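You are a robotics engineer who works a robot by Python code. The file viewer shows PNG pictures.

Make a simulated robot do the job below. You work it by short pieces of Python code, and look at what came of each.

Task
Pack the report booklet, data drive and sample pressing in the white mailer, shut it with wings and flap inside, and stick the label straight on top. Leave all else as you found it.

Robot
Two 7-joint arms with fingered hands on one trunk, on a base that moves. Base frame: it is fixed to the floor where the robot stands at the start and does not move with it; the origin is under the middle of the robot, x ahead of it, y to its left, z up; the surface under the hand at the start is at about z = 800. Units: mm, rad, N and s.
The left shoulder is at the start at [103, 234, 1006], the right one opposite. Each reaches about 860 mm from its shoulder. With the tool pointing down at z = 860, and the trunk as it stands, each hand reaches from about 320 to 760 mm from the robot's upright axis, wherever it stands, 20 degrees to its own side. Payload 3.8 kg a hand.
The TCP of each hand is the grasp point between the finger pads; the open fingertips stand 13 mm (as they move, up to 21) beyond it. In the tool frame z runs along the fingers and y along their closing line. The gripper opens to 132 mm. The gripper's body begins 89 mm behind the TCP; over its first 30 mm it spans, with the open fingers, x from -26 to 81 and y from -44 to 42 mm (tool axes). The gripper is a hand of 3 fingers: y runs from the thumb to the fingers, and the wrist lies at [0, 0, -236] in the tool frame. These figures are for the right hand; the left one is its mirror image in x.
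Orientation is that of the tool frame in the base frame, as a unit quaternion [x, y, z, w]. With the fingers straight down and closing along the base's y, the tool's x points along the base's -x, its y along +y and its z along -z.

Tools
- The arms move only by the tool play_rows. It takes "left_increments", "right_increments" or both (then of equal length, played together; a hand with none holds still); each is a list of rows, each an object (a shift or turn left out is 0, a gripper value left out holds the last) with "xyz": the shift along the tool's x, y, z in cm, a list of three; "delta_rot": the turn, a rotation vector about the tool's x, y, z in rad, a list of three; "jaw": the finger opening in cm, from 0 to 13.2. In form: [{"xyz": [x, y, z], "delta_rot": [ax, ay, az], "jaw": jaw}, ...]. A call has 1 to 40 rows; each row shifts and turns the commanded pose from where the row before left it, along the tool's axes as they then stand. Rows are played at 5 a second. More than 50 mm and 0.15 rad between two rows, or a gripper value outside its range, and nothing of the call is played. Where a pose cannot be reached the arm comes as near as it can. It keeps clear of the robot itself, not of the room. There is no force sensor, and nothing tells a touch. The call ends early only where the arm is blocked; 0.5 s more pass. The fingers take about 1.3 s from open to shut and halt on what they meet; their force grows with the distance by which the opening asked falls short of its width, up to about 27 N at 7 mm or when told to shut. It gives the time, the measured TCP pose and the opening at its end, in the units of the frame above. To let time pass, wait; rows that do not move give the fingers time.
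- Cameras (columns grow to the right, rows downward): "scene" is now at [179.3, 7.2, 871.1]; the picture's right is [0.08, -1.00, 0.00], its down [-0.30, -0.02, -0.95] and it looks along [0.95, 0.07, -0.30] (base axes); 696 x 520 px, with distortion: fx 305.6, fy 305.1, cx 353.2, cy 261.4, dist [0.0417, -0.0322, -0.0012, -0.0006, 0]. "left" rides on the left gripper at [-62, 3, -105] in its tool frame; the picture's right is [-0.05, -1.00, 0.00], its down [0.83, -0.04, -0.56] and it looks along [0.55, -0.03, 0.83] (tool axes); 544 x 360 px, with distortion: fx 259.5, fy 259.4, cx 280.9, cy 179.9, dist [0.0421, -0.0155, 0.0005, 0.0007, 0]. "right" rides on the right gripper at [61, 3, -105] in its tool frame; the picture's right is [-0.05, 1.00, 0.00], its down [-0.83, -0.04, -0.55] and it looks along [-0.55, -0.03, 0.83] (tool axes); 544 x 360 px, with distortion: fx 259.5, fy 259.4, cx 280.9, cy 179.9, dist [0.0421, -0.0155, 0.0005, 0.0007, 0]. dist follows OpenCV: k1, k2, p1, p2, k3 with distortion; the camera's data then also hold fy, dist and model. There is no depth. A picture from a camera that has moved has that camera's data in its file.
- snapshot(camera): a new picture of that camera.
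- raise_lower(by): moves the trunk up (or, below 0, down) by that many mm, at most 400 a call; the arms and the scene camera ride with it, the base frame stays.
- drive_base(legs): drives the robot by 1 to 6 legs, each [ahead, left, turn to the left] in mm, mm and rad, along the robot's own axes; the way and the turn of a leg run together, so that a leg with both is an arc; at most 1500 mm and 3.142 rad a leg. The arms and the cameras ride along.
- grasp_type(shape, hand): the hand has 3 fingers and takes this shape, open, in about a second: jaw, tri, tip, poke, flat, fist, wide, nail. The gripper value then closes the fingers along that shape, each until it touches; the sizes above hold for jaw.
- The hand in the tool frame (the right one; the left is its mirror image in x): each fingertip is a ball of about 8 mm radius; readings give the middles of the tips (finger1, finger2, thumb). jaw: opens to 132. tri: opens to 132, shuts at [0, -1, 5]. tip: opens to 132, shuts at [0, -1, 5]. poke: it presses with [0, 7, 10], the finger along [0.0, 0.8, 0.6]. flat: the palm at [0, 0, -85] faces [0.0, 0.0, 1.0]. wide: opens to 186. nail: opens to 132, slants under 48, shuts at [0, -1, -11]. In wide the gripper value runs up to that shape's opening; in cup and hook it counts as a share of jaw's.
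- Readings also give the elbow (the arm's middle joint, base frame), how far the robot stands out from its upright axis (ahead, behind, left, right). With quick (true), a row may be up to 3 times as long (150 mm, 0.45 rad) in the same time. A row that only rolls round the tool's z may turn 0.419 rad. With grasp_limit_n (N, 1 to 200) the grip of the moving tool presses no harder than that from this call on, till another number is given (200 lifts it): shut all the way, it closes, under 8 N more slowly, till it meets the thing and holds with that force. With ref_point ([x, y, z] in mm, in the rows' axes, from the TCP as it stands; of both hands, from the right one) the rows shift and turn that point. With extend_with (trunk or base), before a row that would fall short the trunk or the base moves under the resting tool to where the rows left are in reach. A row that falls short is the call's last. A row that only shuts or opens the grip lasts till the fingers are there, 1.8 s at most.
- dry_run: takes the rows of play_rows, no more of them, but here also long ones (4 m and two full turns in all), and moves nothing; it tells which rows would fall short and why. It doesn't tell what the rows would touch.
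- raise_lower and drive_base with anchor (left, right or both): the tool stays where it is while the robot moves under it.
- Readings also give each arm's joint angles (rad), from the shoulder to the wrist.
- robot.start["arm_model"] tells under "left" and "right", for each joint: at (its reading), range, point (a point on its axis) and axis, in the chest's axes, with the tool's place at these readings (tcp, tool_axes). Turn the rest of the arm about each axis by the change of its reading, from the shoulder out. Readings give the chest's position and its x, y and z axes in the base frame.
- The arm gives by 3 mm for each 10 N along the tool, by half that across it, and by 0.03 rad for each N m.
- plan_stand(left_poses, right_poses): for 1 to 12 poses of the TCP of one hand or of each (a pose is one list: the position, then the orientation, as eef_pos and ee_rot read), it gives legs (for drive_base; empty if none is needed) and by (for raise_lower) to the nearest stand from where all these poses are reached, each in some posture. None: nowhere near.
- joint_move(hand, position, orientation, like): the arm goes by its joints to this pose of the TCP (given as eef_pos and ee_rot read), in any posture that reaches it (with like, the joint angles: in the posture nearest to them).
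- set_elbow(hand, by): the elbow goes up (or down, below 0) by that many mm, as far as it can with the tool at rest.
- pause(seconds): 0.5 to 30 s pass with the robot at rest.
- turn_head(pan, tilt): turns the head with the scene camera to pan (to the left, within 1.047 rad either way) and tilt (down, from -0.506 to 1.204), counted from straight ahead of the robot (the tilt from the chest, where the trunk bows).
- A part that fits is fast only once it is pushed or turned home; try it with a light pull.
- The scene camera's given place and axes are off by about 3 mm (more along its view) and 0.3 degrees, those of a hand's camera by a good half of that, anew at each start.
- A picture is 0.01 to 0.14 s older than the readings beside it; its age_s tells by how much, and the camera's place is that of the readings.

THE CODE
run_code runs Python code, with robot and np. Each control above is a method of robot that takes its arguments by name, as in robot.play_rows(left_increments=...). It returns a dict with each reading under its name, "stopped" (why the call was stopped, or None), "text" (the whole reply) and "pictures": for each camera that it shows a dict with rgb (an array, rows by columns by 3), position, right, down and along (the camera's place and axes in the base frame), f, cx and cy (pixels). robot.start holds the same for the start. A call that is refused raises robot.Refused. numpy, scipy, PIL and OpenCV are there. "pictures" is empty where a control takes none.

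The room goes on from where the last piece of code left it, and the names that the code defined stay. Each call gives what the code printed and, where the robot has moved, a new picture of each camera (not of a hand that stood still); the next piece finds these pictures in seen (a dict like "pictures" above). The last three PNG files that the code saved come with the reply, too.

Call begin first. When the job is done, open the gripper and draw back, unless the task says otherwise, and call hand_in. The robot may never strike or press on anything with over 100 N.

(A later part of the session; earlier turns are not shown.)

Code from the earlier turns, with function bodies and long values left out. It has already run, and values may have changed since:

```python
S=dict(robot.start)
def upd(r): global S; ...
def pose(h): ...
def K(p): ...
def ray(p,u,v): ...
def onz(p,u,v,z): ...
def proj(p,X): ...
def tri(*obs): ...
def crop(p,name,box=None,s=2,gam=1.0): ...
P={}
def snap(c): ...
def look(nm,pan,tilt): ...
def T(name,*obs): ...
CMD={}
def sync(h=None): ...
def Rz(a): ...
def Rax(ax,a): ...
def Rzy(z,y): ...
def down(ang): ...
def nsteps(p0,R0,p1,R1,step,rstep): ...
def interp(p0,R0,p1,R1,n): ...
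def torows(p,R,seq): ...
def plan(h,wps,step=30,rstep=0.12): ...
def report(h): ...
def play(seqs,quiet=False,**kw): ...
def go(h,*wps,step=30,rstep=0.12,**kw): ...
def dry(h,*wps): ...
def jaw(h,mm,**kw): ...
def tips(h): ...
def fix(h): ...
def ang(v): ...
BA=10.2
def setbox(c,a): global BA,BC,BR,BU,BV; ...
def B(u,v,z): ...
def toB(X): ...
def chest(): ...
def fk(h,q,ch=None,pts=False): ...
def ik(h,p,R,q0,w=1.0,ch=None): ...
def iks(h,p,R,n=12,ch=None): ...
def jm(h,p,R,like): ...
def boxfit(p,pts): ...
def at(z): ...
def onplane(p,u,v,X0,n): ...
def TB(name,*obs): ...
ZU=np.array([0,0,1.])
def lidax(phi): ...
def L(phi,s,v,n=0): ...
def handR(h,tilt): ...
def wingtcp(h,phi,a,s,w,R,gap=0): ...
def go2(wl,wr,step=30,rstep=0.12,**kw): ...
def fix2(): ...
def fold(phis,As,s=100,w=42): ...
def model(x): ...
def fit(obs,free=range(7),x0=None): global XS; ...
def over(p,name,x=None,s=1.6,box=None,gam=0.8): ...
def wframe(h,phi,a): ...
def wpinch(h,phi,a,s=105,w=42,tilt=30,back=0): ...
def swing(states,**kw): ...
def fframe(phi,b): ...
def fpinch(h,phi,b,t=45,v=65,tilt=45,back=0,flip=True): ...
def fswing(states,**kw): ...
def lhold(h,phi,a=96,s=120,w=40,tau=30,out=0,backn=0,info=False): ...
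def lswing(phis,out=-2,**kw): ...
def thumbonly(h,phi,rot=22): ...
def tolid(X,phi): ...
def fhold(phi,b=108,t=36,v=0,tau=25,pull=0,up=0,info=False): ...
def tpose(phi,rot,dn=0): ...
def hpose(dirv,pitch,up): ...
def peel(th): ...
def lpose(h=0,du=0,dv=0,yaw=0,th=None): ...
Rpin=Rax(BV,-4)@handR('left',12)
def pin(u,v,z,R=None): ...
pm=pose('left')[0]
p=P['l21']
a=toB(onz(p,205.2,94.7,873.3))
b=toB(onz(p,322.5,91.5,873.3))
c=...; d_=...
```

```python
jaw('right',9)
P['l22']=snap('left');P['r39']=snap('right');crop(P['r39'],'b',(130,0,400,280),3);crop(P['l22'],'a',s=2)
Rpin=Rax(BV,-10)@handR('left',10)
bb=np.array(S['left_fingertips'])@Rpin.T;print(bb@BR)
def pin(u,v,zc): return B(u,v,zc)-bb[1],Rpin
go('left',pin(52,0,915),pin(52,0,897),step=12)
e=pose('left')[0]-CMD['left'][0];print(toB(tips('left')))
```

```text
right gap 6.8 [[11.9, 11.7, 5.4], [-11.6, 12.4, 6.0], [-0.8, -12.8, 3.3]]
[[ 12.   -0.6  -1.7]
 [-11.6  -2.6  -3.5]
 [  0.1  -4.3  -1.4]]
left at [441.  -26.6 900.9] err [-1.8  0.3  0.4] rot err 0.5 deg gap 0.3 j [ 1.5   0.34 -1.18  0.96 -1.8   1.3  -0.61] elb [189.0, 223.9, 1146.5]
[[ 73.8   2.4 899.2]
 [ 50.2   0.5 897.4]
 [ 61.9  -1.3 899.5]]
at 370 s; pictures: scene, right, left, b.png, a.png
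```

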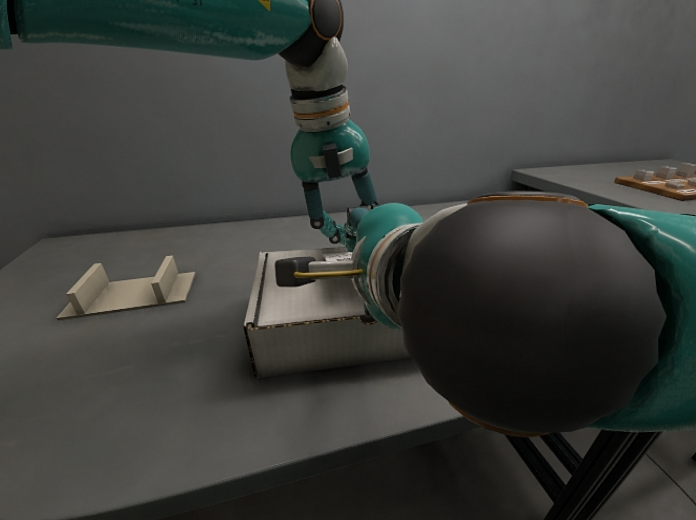

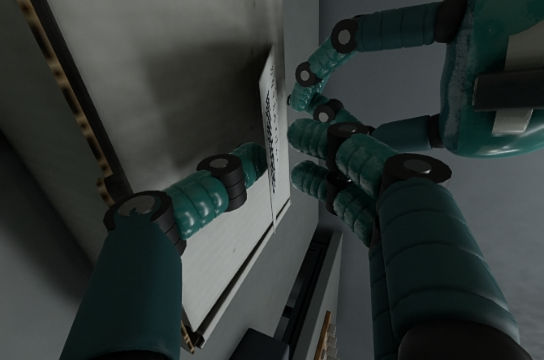

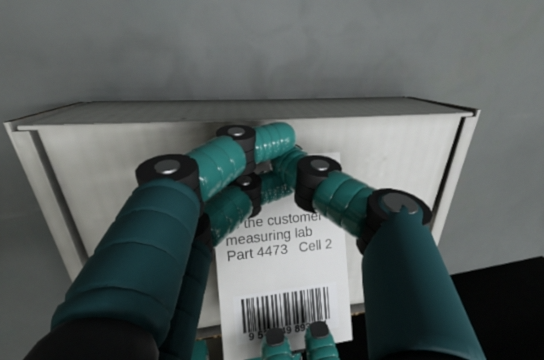

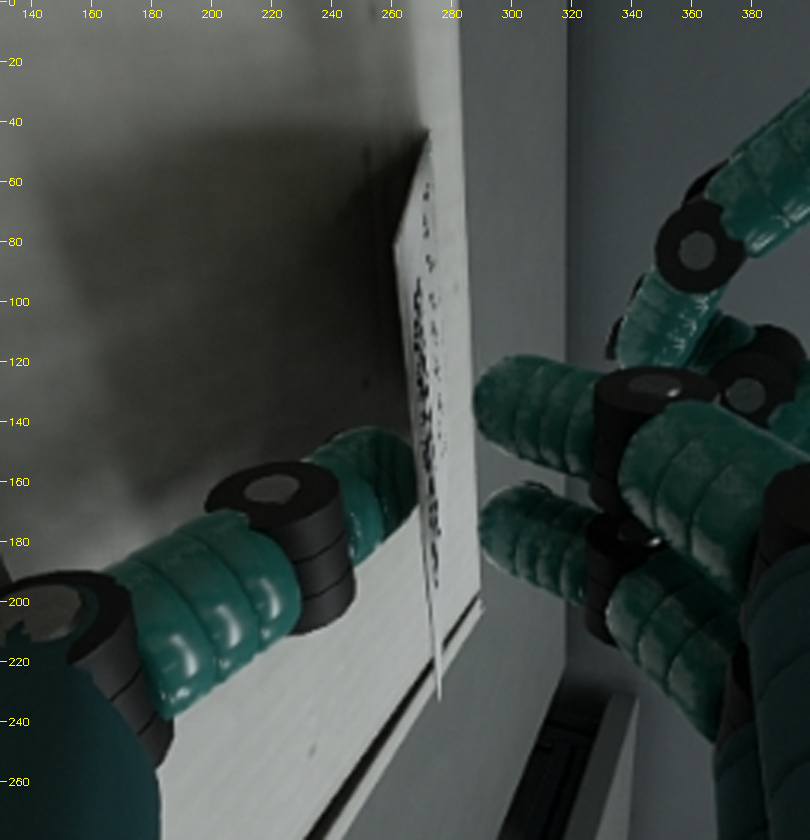

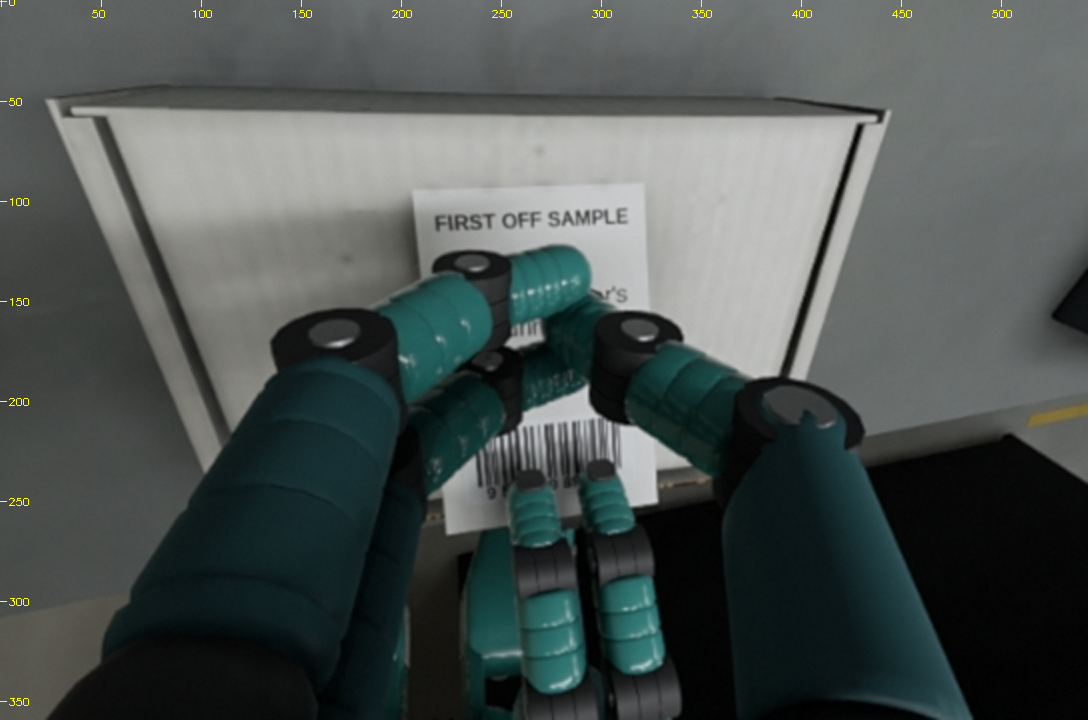

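```python
for z in (891,888.5,887,885.7,884.4,883.2,882):
    p,R=pin(51,0,z);go('left',(p-e,R),quiet=True)
    t=toB(tips('left'));give=t[1][2]-z;print(z,t[1],t[0][2],round(give,1))
    if give>1.5 and z<888: break
P['r40']=snap('right');crop(P['r40'],'b',(200,20,380,240),4)
```

```text
891 [ 51.8   1.3 890.5] 892.2693764790843 -0.5
888.5 [ 51.3   0.2 887.8] 889.5693764790842 -0.7
887 [ 53.3   0.4 887.2] 889.2693764790843 0.2
885.7 [ 52.9   0.1 886.7] 888.76941169529 1.0
884.4 [ 52.4   1.2 885.6] 887.66941169529 1.2
883.2 [ 52.4   0.5 887.3] 887.812847239923 4.1
at 373 s; pictures: scene, left, b.png
```

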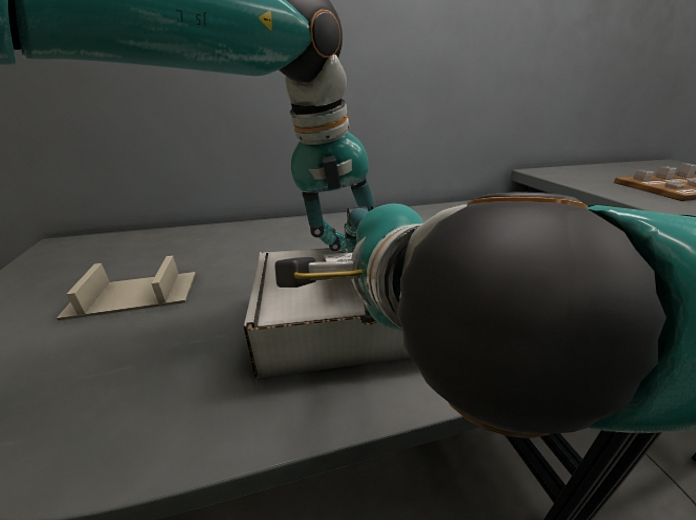

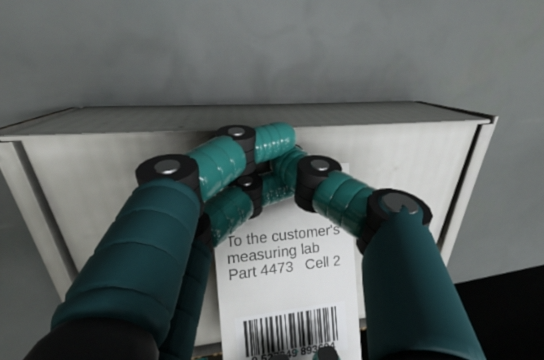

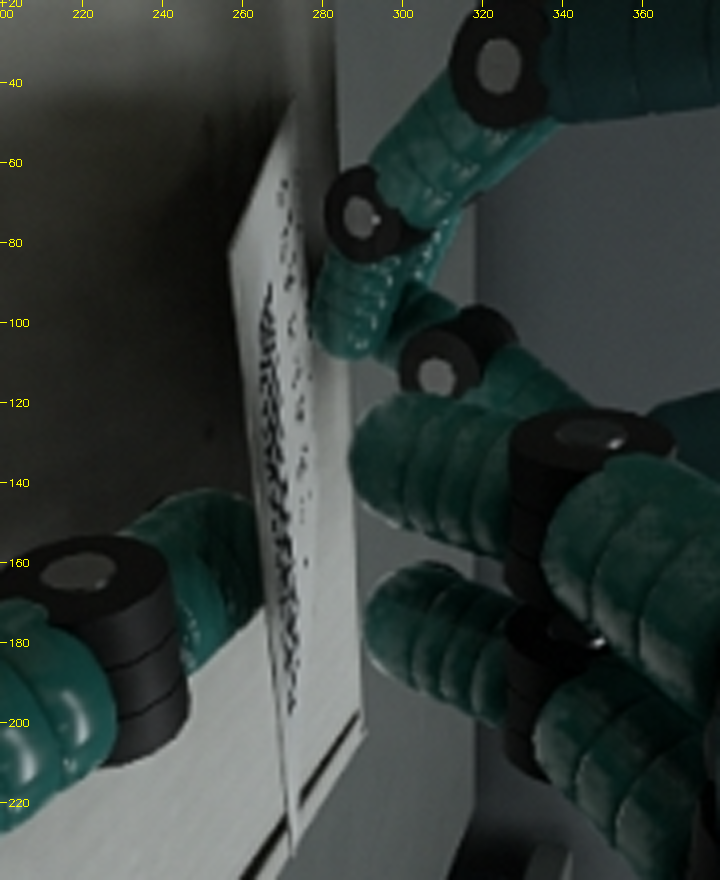

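```python
pr,Rr=CMD['right'];zt=Rr[:,2]
r=dry('right',(pr-zt*12,Rr),(pr-zt*28,Rr),(pr-zt*34-BV*40+ZU*10,Rr))
if 'every row' in r['text']:
    go('right',(pr-zt*28,Rr),step=4)
    P['r41']=snap('right');crop(P['r41'],'b',(130,0,400,280),3)
    crop(snap('left'),'a',s=2)
    report('left');print(toB(tips('left')))
```

```text
DRY right every row is in reach
right fingertips at the last pose, as now bent (base frame): [[323.0, -70.0, 951.0], [326.0, -94.0, 952.0], [313.0, -83.0, 929.0]]
right at [315.8 -42.9 930.5] err [-1.1  0.5  0.8] rot err 0.2 deg gap 7.6 j [ 0.86  0.6  -1.2   2.2  -0.26 -1.58  1.4 ] elb [91.8, -363.7, 992.7]
left at [441.2 -25.1 888.2] err [-2.3  2.2  1.8] rot err 0.4 deg gap 0.3 j [ 1.49  0.32 -1.19  0.93 -1.8   1.27 -0.62] elb [187.4, 221.5, 1139.0]
[[ 74.1   3.9 886.5]
 [ 50.6   0.5 885.5]
 [ 62.3   0.2 886.8]]
at 375 s; pictures: scene, right, b.png, a.png
```

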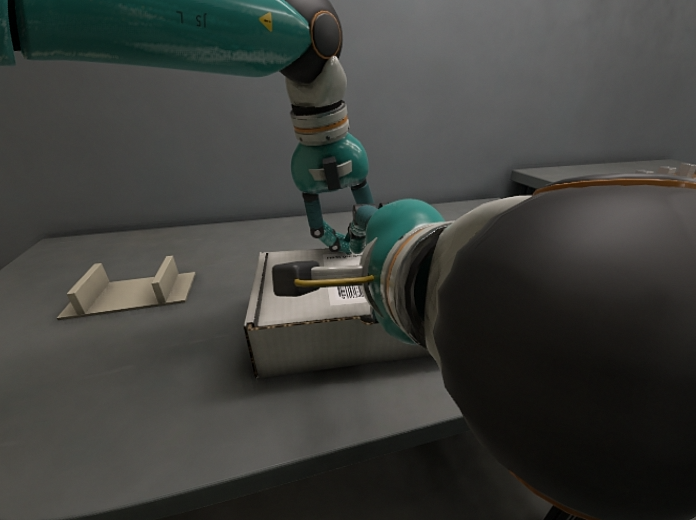

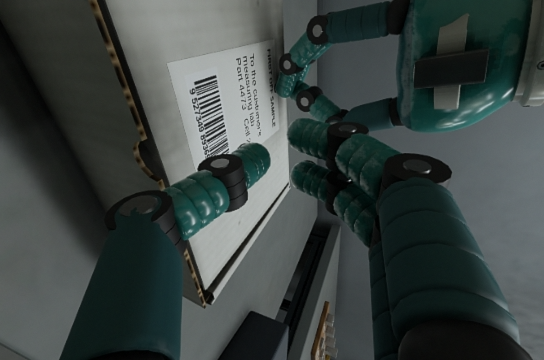

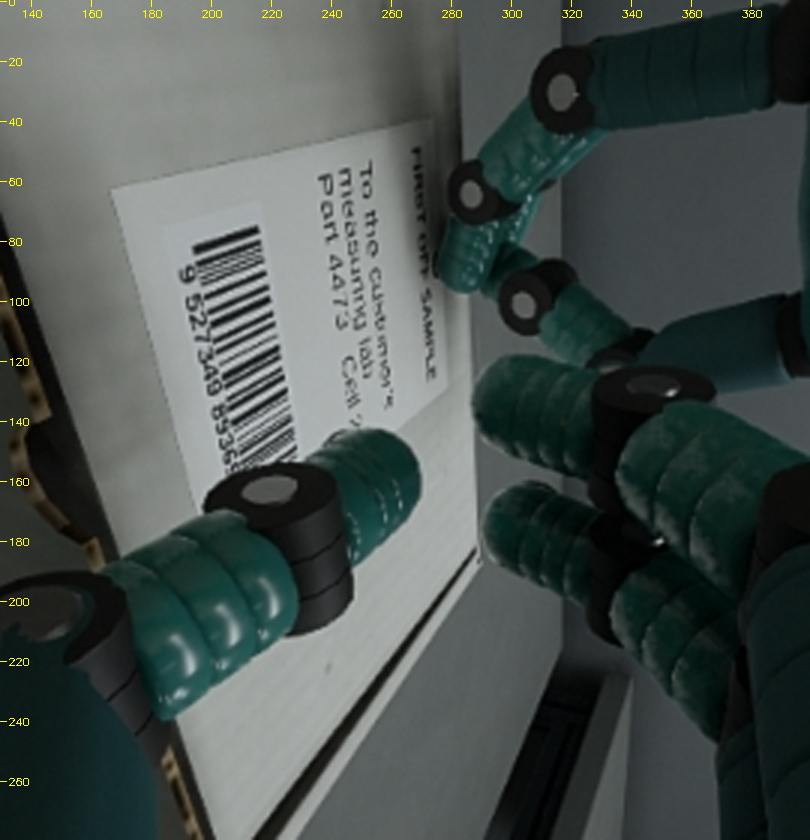

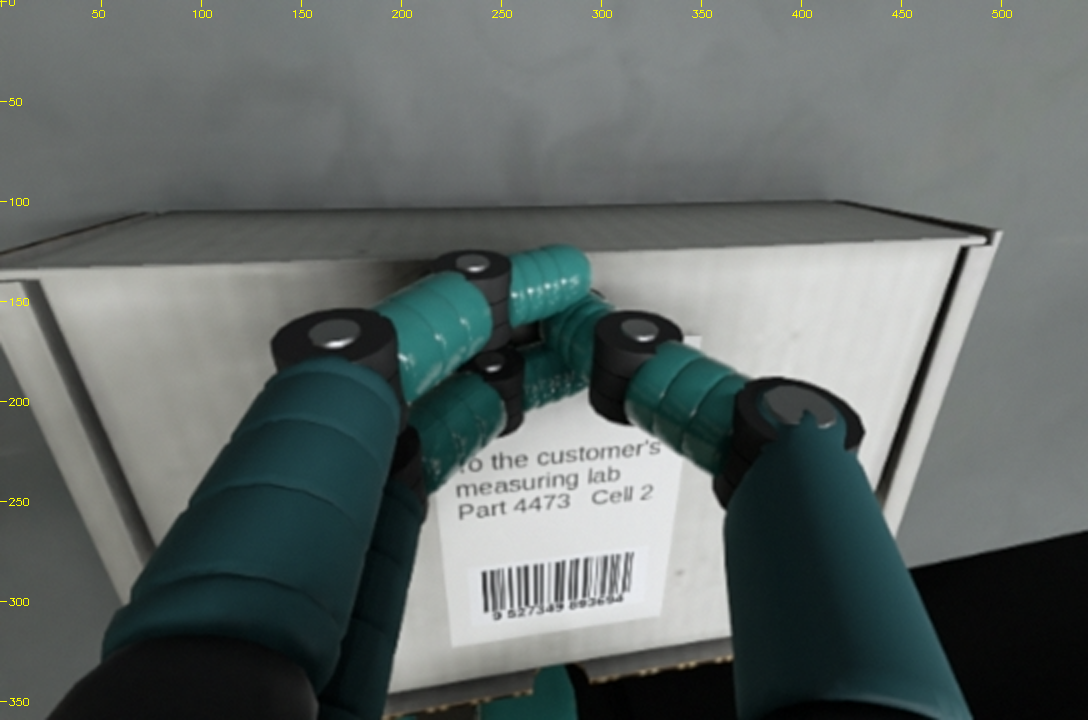

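```python
go('right',(pr-zt*30-BV*60+ZU*25,Rr),([270,-300,1000],hpose(BU,30,1)),step=25)
go('left',(CMD['left'][0]+ZU*12,None),step=5)
go('left',(B(30,40,960),handR('left',10)),step=25)
jaw('left',110)
P['l23']=snap('left');P['tq']=look('tq',-0.08,0.6)
crop(P['l23'],'a',s=2);crop(P['tq'],'b',(230,170,520,370),4)
```

```text
right at [ 293.4 -204.1  979.1] err [ 23.4  95.9 -20.9] rot err 3.1 deg gap 8.3 j [ 0.19  0.42 -0.22  2.5   0.05 -1.41  0.45] elb [-91.5, -364.0, 889.5]
left at [442.8 -26.4 899.1] err [-0.7  0.9  0.7] rot err 0.4 deg gap 0.3 j [ 1.5   0.33 -1.19  0.94 -1.8   1.29 -0.62] elb [187.8, 221.6, 1143.1]
left at [404.9   9.  962. ] err [-1.3  1.5  2. ] rot err 0.3 deg gap 0.3 j [ 1.54  0.47 -1.11  1.07 -1.62  1.5  -0.6 ] elb [191.2, 263.4, 1175.5]
left gap 110.1 [[-11.6, 61.6, 6.2], [12.9, 62.9, 5.8], [0.1, -63.5, 3.8]]
at 382 s; pictures: scene, right, left, a.png, b.png
```

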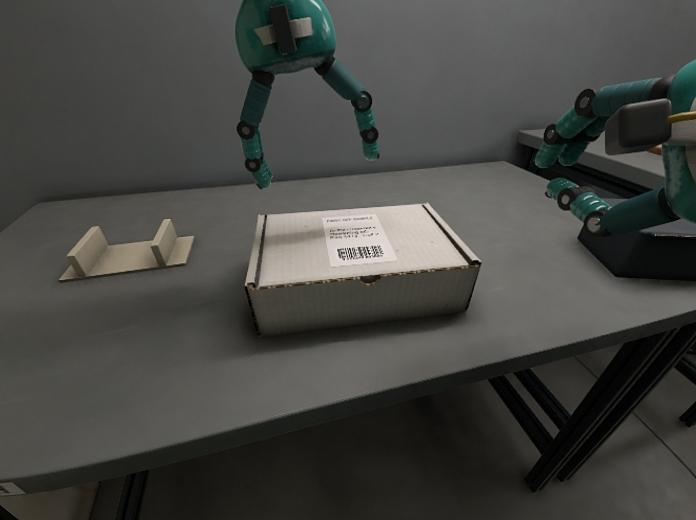

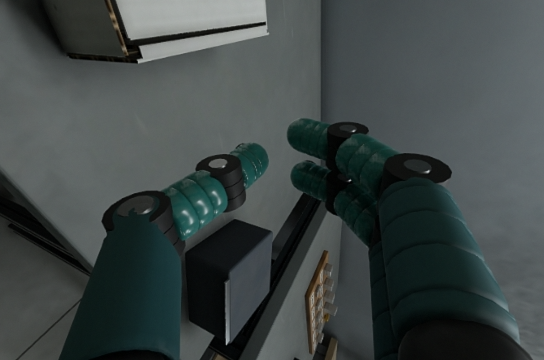

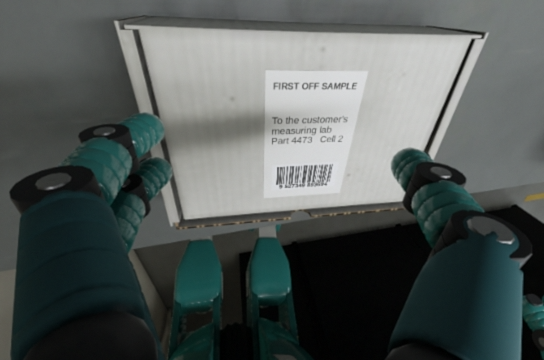

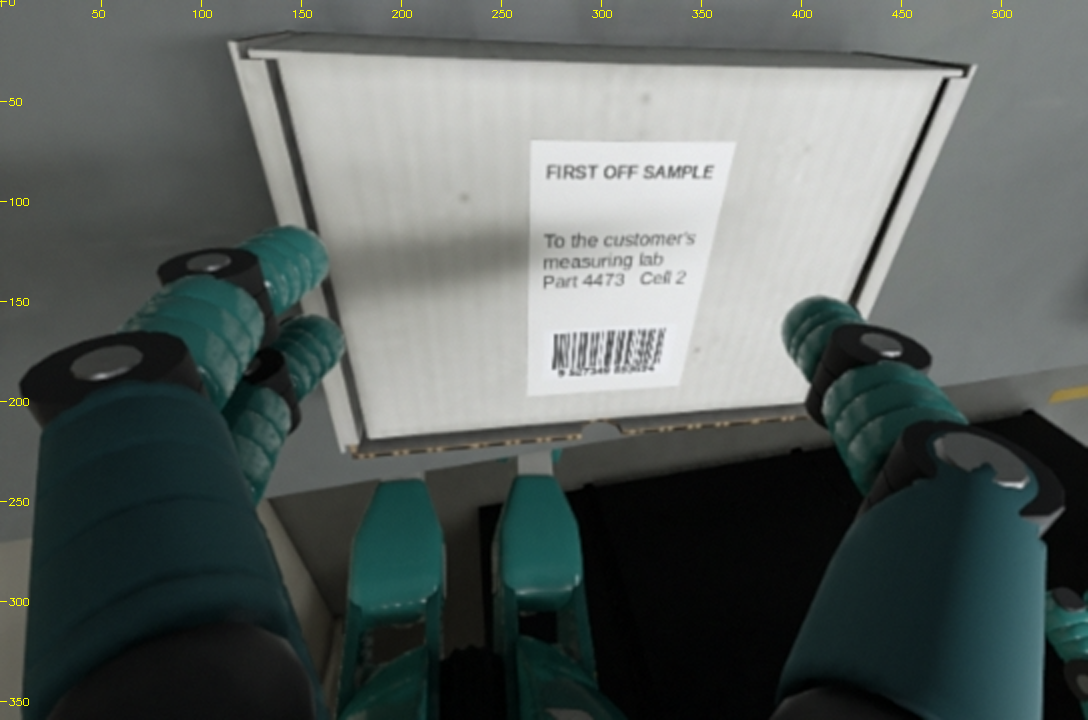

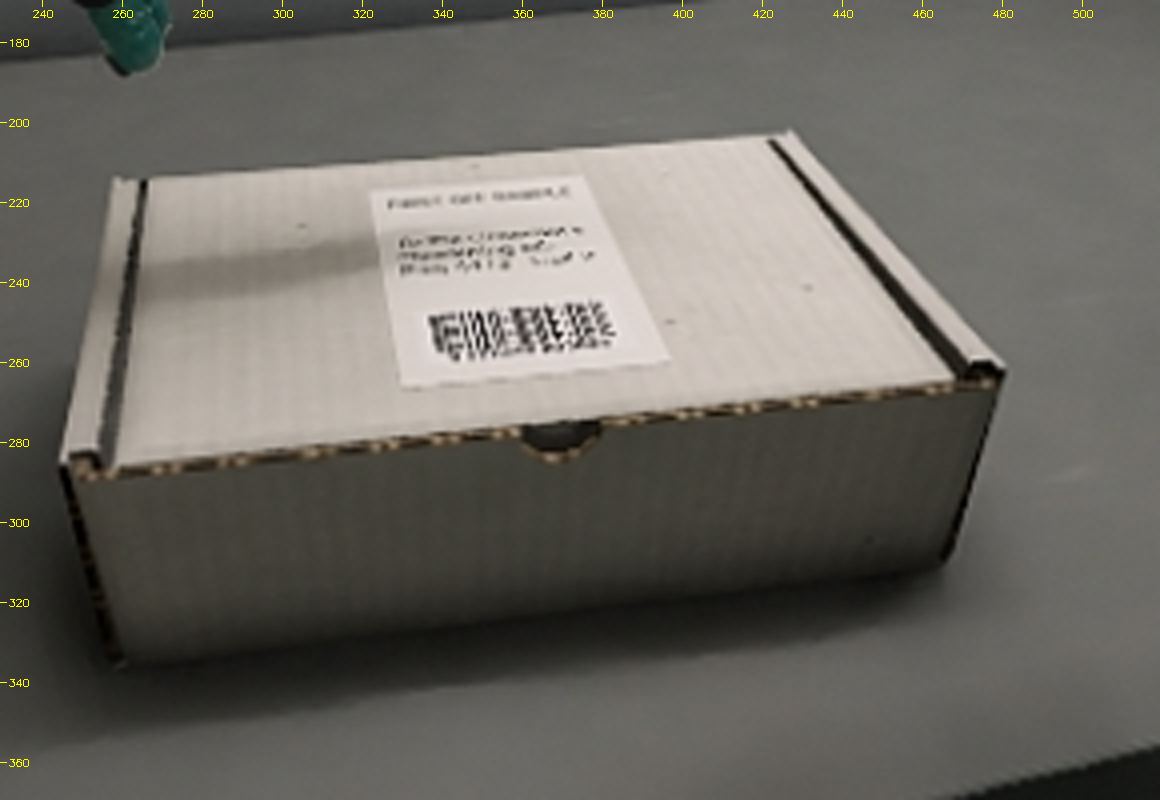

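```python
sync()
def onlid(p,u,v):
    z=872
    for i in range(3): X=toB(onz(p,u,v,z));z=871.4+X[0]*0.038
    return X
p=P['l23'];q=[onlid(p,*uv) for uv in [(264.5,70),(367.5,71),(339,191),(263,197)]];print(q,'centre',np.mean(q,0))
print('label',ang(q[0]-q[3]),ang(q[1]-q[2]),ang(q[0]-q[1])-90,ang(q[3]-q[2])-90)
bq=[toB(onz(p,*uv,873.5)) for uv in [(113.5,20.5),(488,32.5),(171,225)]];print('box',ang(bq[0]-bq[1])-90,ang(bq[0]-bq[2]))
jaw('left',0,grasp_limit_n=15);upd(robot.pause(seconds=1))
Rpr=down(90+BA)
bb=np.array(S['left_fingertips'])@Rpr.T;print(bb@BR)
def press(u,v,depth=3.0,hold=1.0):
    zs=871.4+u*0.038+9.5
    off=bb[:2].mean(0)
    go('left',(B(u,v,zs+12)-off,Rpr),step=20,quiet=True)
    e=pose('left')[0]-CMD['left'][0]
    go('left',(B(u,v,zs+2)-off-e,Rpr),step=5,quiet=True)
    z=zs+2
    for k in range(7):
        z-=1.5;go('left',(B(u,v,z)-off-e,Rpr),quiet=True)
        give=pose('left')[0][2]-(B(u,v,z)-off)[2]
        if give>depth-0.7: break
    upd(robot.pause(seconds=hold));print((u,v),'cmd',round(z,1),'give %.1f'%(pose('left')[0][2]-(B(u,v,z)-off)[2]),toB(tips('left'))[:,2])
    go('left',(B(u,v,zs+12)-off-e,Rpr),step=7,quiet=True)
press(0,0)
```

```text
[array([ 52.4,  38. , 873.4]), array([ 52.5, -38.1, 873.4]), array([-59.9, -38.5, 869.1]), array([-60.9,  37.4, 869.1])] centre [ -4.   -0.3 871.2]
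label 0.3078104337536987 0.19498344105881563 0.06338653163744823 0.7375941918414384
box 0.4632365374893084 0.8726885494183825
left gap 0.0 [[-12.0, 4.0, 5.2], [11.7, 2.9, 4.3], [-0.5, -6.1, 3.6]]
[[ 12.5   1.6  -3.7]
 [-12.4   0.9  -3.5]
 [ -0.3  -3.5  -2.1]]
(0, 0) cmd 881.4 give 2.5 [883.8 884.  885.4]
at 392 s; pictures: scene, left
```

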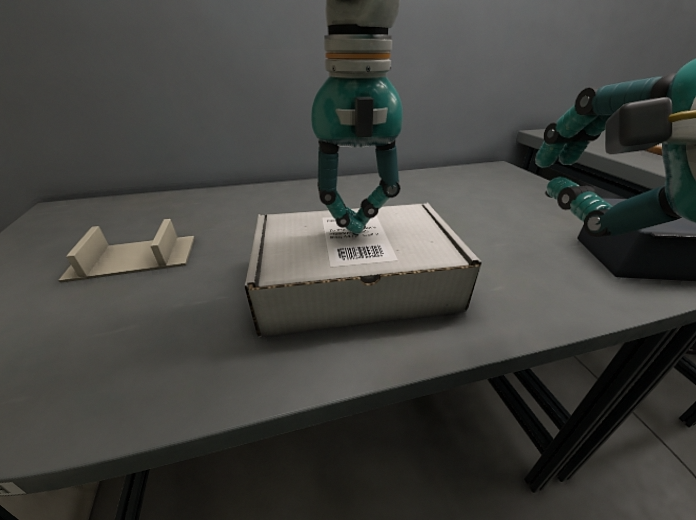

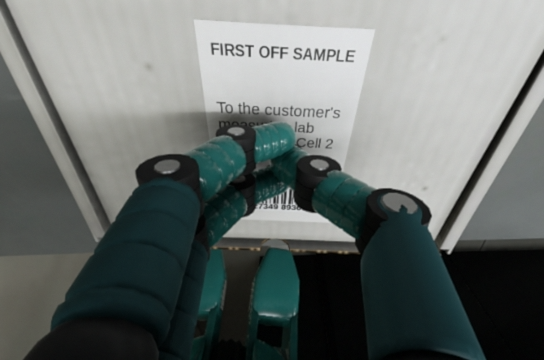

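```python
def press(u,v,depth=3.0,hold=0.8):
    zs=871.4+u*0.038+12.8
    off=bb[:2].mean(0)
    go('left',(B(u,v,zs+10)-off,Rpr),step=20,quiet=True)
    e=pose('left')[0]-CMD['left'][0]
    go('left',(B(u,v,zs)-off-e,Rpr),step=5,quiet=True)
    z=zs-1
    for k in range(4):
        z-=1.5;go('left',(B(u,v,z)-off-e,Rpr),quiet=True)
        give=pose('left')[0][2]-(B(u,v,z)-off)[2]
        if give>depth-0.7: break
    upd(robot.pause(seconds=hold));print((u,v),'cmd',round(z,1),'give %.1f'%(pose('left')[0][2]-(B(u,v,z)-off)[2]),toB(tips('left'))[:,2])
    go('left',(B(u,v,zs+10)-off-e,Rpr),step=7,quiet=True)
for u,v in [(32,0),(32,26),(-4,26),(-40,26),(-40,0),(-40,-26),(-4,-26),(32,-26)]: press(u,v)
go('left',(B(30,40,960),handR('left',10),110),step=25)
P['l24']=snap('left');crop(P['l24'],'a',s=2)
```

```text
(32, 0) cmd 881.4 give 2.9 [884.2 884.4 885.8]
(32, 26) cmd 881.4 give 3.4 [884.7 884.9 886.3]
(-4, 26) cmd 880.0 give 3.4 [883.3 883.5 884.9]
(-40, 26) cmd 880.2 give 2.9 [883.  883.2 884.6]
(-40, 0) cmd 880.2 give 2.6 [882.7 882.9 884.3]
(-40, -26) cmd 877.2 give 5.3 [882.5 882.6 884. ]
(-4, -26) cmd 880.0 give 2.8 [882.8 882.9 884.2]
(32, -26) cmd 881.4 give 2.5 [883.9 884.  885.3]
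left at [406.9   7.5 957.5] err [ 0.7 -0.  -2.5] rot err 0.3 deg gap 109.2 j [ 1.58  0.47 -1.18  1.06 -1.56  1.47 -0.6 ] elb [191.2, 260.0, 1183.6]
at 428 s; pictures: scene, left, a.png
```

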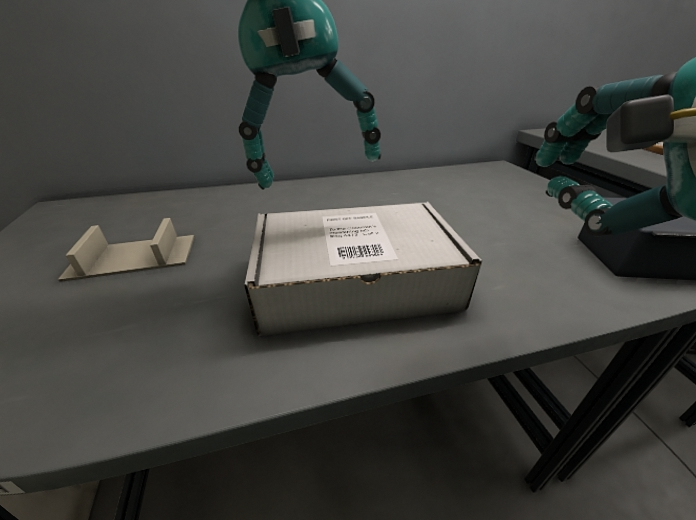

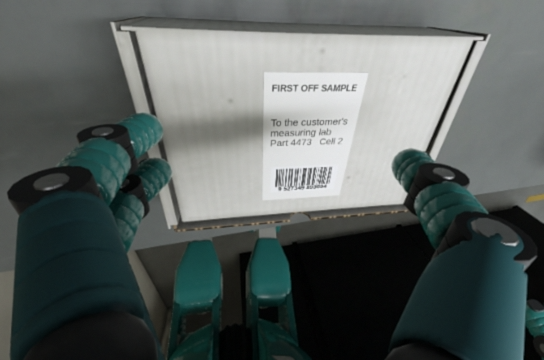

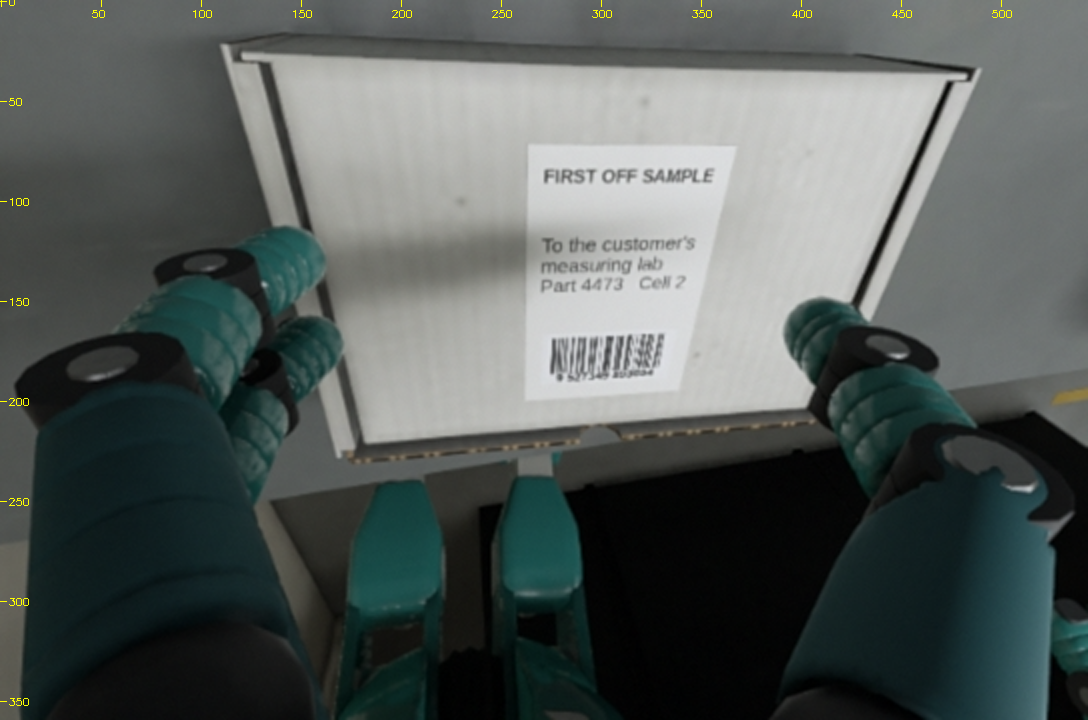

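```python
def labelpos(p,far,back,spk):
    f=[onlid(p,*uv) for uv in far];b=[toB(onz(p,*uv,873.5)) for uv in back];s_=onlid(p,*spk)
    print('far edge',f,'box back',b,'speck',s_,'gap to back %.1f'%(np.mean(b,0)[0]-np.mean(f,0)[0]))
labelpos(P['l24'],[(263,71.5),(368,72.5)],[(109.5,22),(490,34.5)],(321,50.5))
jaw('left',0,grasp_limit_n=15);upd(robot.pause(seconds=1))
bb=np.array(S['left_fingertips'])@Rpr.T;off=bb[:2].mean(0)
go('left',(B(-6,0,895)-off,Rpr),step=20,quiet=True);e=pose('left')[0]-CMD['left'][0]
go('left',(B(-6,0,885)-off-e,Rpr),(B(-6,0,882)-off-e,Rpr),step=2.5,quiet=True);print(toB(tips('left')))
go('left',(B(0,0,882.2)-off-e,Rpr),step=1.5,quiet=True);print(toB(tips('left')))
go('left',(B(0,0,897)-off-e,Rpr),step=6,quiet=True)
go('left',(B(30,40,960),handR('left',10),110),step=25)
P['l25']=snap('left');crop(P['l25'],'a',s=2)
```

```text
far edge [array([ 54.1,  38.6, 873.5]), array([ 54.1, -37.4, 873.5])] box back [array([ 78.1, 124.7, 873.5]), array([  79.7, -123.3,  873.5])] speck [ 67.7  -0.1 874. ] gap to back 24.8
left gap 0.0 [[-12.0, 4.4, 4.1], [11.8, 3.0, 5.3], [0.4, -6.3, 4.0]]
[[  9.6  -1.9 882.7]
 [-14.    0.3 883.2]
 [ -3.6  -6.2 883.9]]
[[ 14.3  -2.4 882. ]
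 [ -9.3  -0.2 882.5]
 [  2.1  -6.9 884.2]]
left at [407.1   6.6 958.1] err [ 0.9 -0.9 -1.9] rot err 0.2 deg gap 107.1 j [ 1.58  0.47 -1.19  1.06 -1.55  1.46 -0.6 ] elb [193.7, 260.1, 1184.6]
at 440 s; pictures: scene, a.png
```

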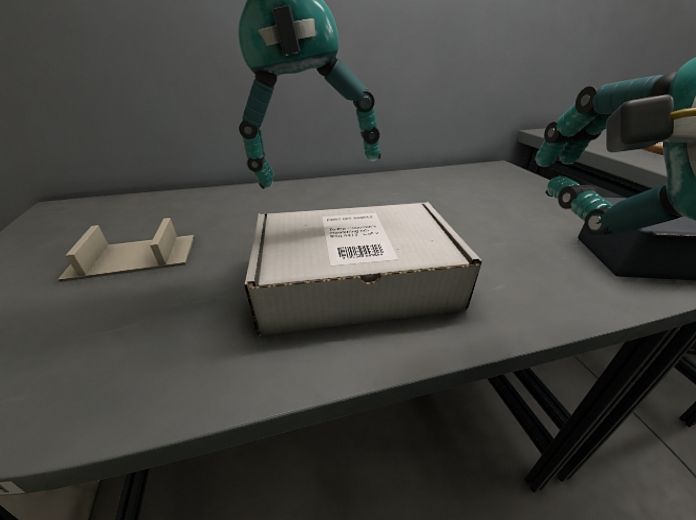

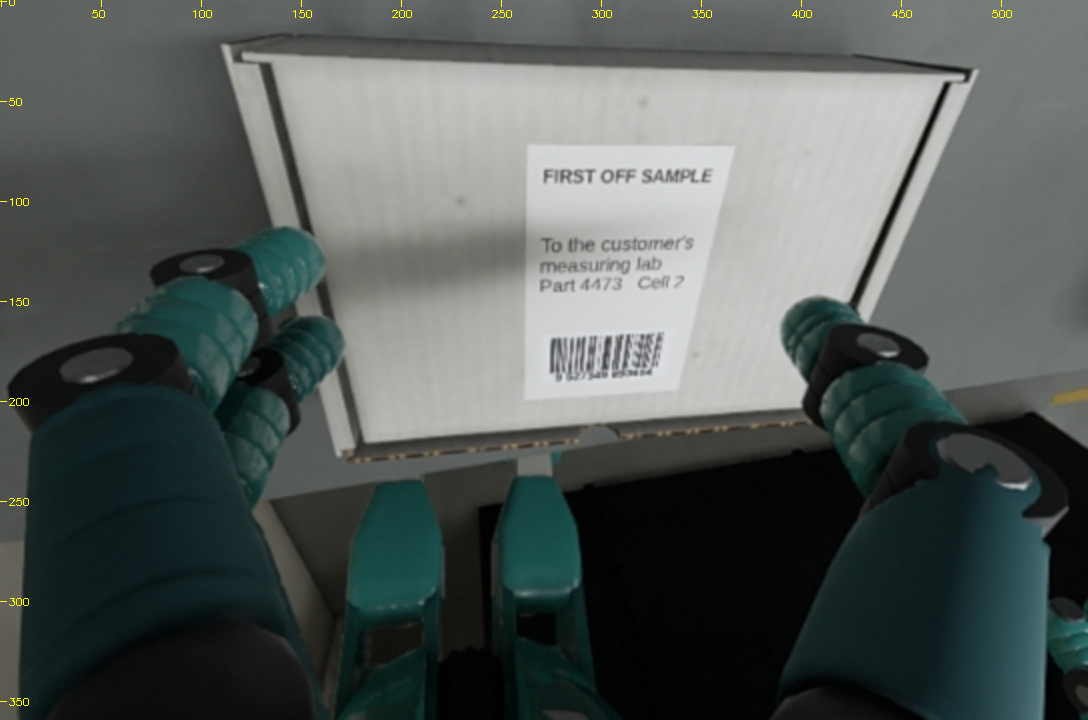

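```python
jaw('left',0,grasp_limit_n=15);upd(robot.pause(seconds=2))
go('left',(B(-6,0,895)-off,Rpr),step=20,quiet=True);e=pose('left')[0]-CMD['left'][0]
go('left',(B(-6,0,885)-off-e,Rpr),(B(-6,0,879.5)-off-e,Rpr),step=2,quiet=True);print(toB(tips('left')),pose('left')[0]-CMD['left'][0]-e)
upd(robot.pause(seconds=1.5))
go('left',(B(1,0,879.7)-off-e,Rpr),step=1.5,quiet=True);print(toB(tips('left')),pose('left')[0]-CMD['left'][0]-e)
go('left',(B(1,0,897)-off-e,Rpr),step=6,quiet=True)
go('left',(B(30,40,960),handR('left',10),110),step=25)
P['l26']=snap('left');crop(P['l26'],'a',s=2)
```

```text
left gap 0.0 [[-12.2, 4.2, 4.0], [11.4, 2.9, 4.8], [0.4, -7.0, 4.0]]
[[  5.8  -0.6 881.9]
 [-17.9  -0.3 882.4]
 [ -6.   -6.  884.5]] [-0.4 -0.1  2.6]
[[ 10.7  -2.8 884.8]
 [-12.9  -2.3 883.8]
 [ -1.   -8.1 885.8]] [-2.2 -2.3  3.7]
left at [406.4   5.9 958.5] err [ 0.2 -1.6 -1.5] rot err 0.1 deg gap 109.8 j [ 1.59  0.47 -1.19  1.05 -1.55  1.46 -0.6 ] elb [192.3, 259.7, 1185.9]
at 455 s; pictures: scene, a.png
```

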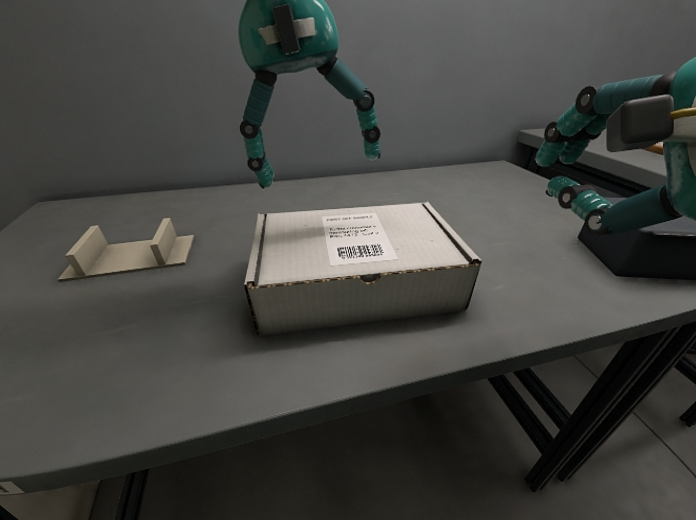

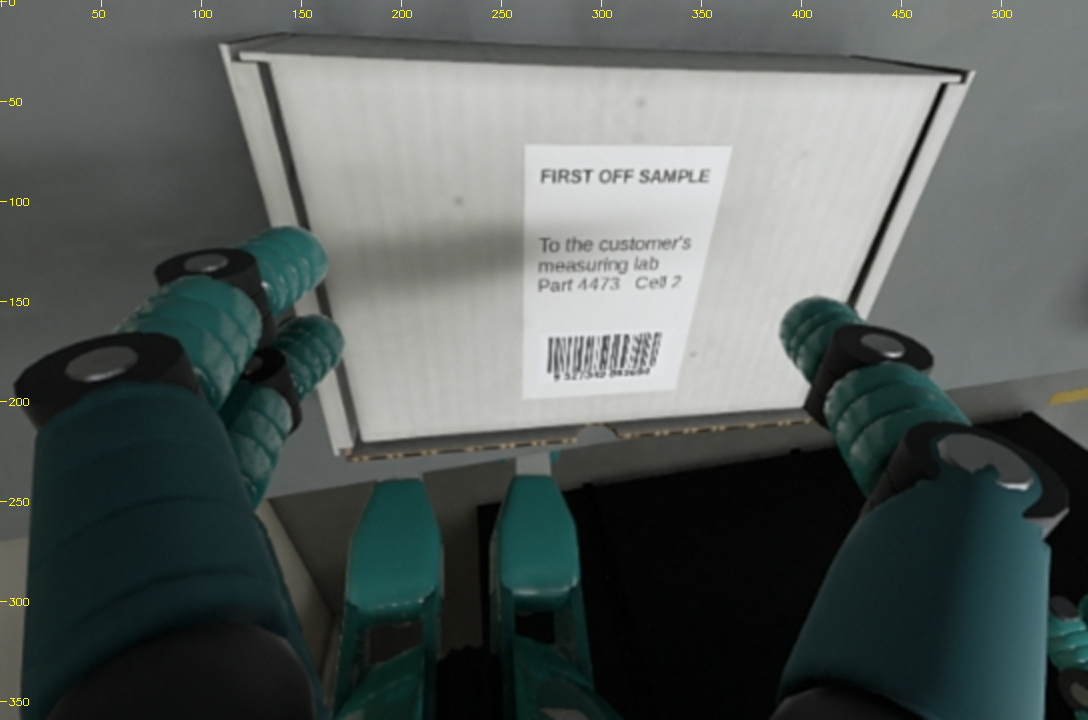

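```python
sync()
print(jaw('right',130) is not None)
sync()
try:
    go('left',([330,220,1050],None))
except Exception as e:
    print('err',e)
sync()
print(pose('left')); print(pose('right'))
```

```text
right gap 128.0 [[11.6, 72.9, 4.7], [-12.0, 71.9, 5.7], [-0.3, -74.0, 4.2]]
True
left at [ 330.4  220.8 1051.4] err [0.4 0.8 1.4] rot err 0.0 deg gap 110.0 j [ 1.45  1.14 -1.    1.64 -1.38  1.63 -0.65] elb [110.9, 455.8, 1223.1]
(array([ 330.4,  220.8, 1051.4]), array([[-1. , -0.1,  0. ],
       [-0.1,  1. , -0.2],
       [ 0. , -0.2, -1. ]]))
(array([ 293.4, -204. ,  979.8]), array([[-0.1,  0.5,  0.9],
       [ 1. ,  0. ,  0.1],
       [-0. ,  0.9, -0.5]]))
at 459 s; pictures: scene, right, left
```

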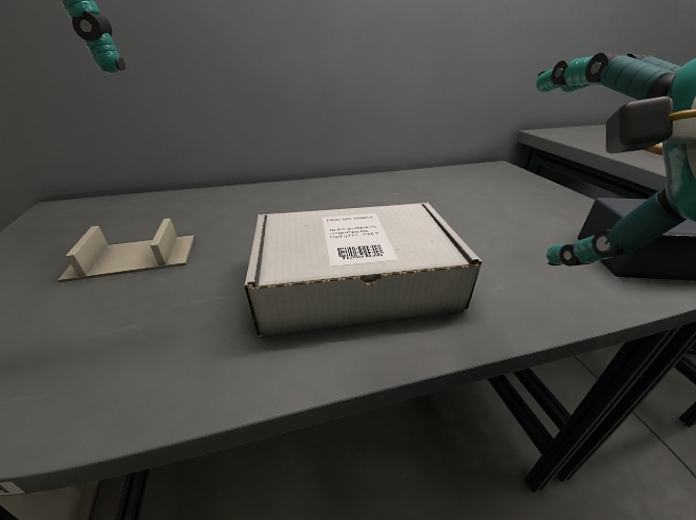

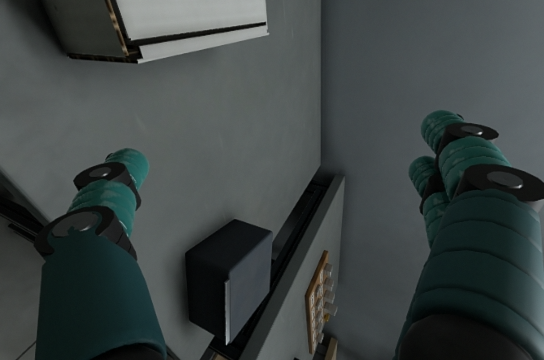

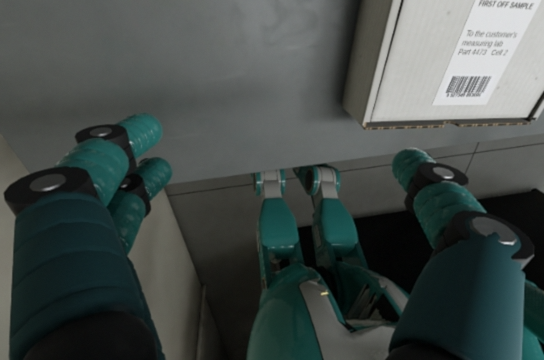

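```python
sync()
try:
    go('right',([305,-250,1060],None))
except Exception as e:
    print('err',e)
sync()
jaw('left',130)
robot.pause(seconds=5)
r=robot.snapshot(camera='scene')
from PIL import Image
im=Image.fromarray(r['pictures']['scene']['rgb']).crop((220,170,510,360)).resize((1160,760),Image.LANCZOS)
im.save('final.png')
print(pose('left')); print(pose('right'))
```

```text
right at [ 296.9 -209.9  988.2] err [ -8.1  40.1 -71.8] rot err 0.4 deg gap 127.9 j [ 0.18  0.01  0.    2.51  0.04 -1.47 -0.02] elb [-96.5, -243.5, 862.1]
left gap 129.7 [[-12.0, 72.8, 4.3], [12.0, 72.5, 6.1], [-0.4, -73.9, 3.9]]
(array([ 331. ,  222.3, 1051.5]), array([[-1. , -0.1,  0. ],
       [-0.1,  1. , -0.2],
       [ 0. , -0.2, -1. ]]))
(array([ 297. , -210. ,  988.2]), array([[-0.1,  0.4,  0.9],
       [ 1. ,  0. ,  0.1],
       [-0. ,  0.9, -0.4]]))
at 466 s; pictures: scene, right, left, final.png
```

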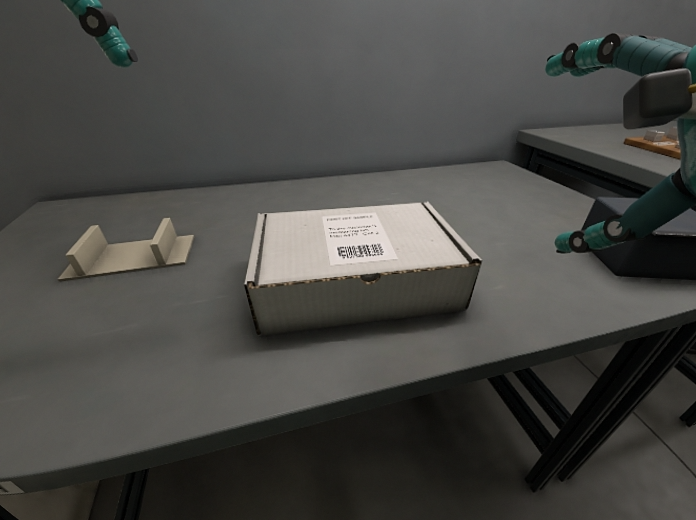

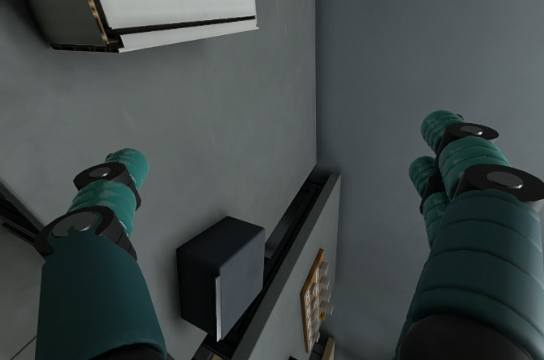

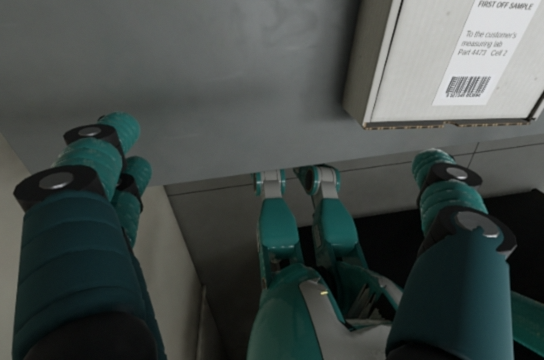

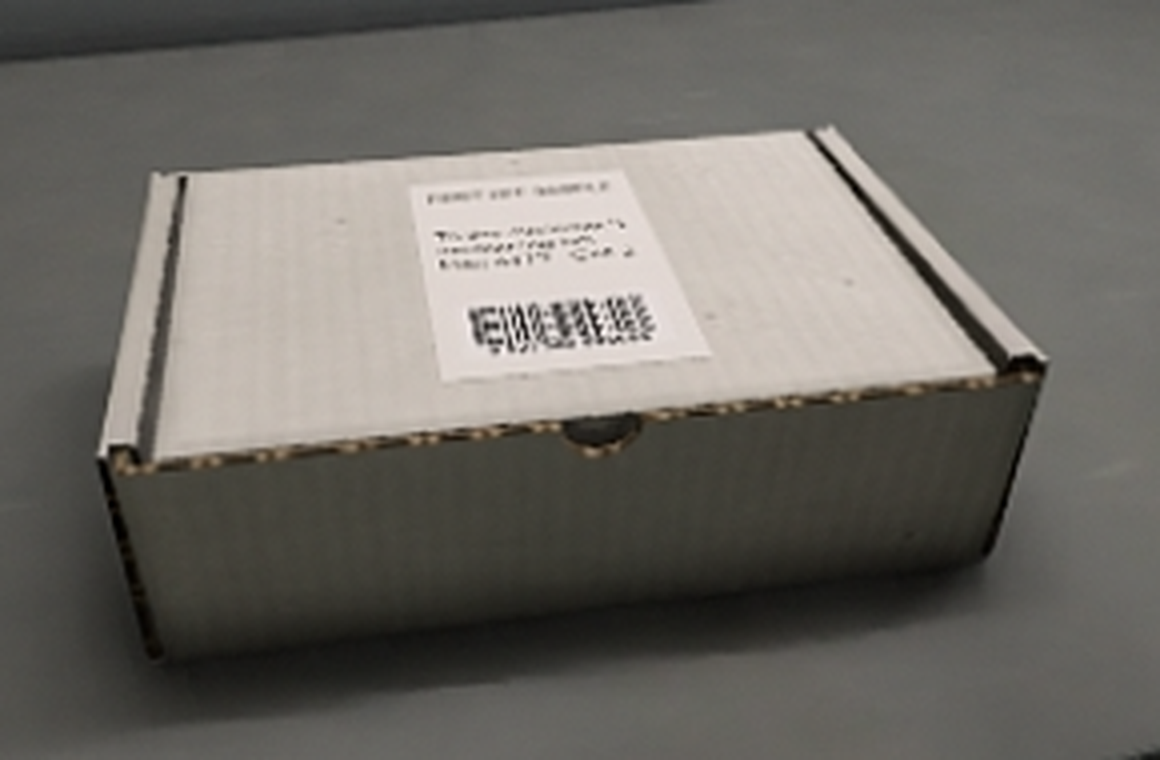

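Request:
hand_in()

```text
Handed in.
```

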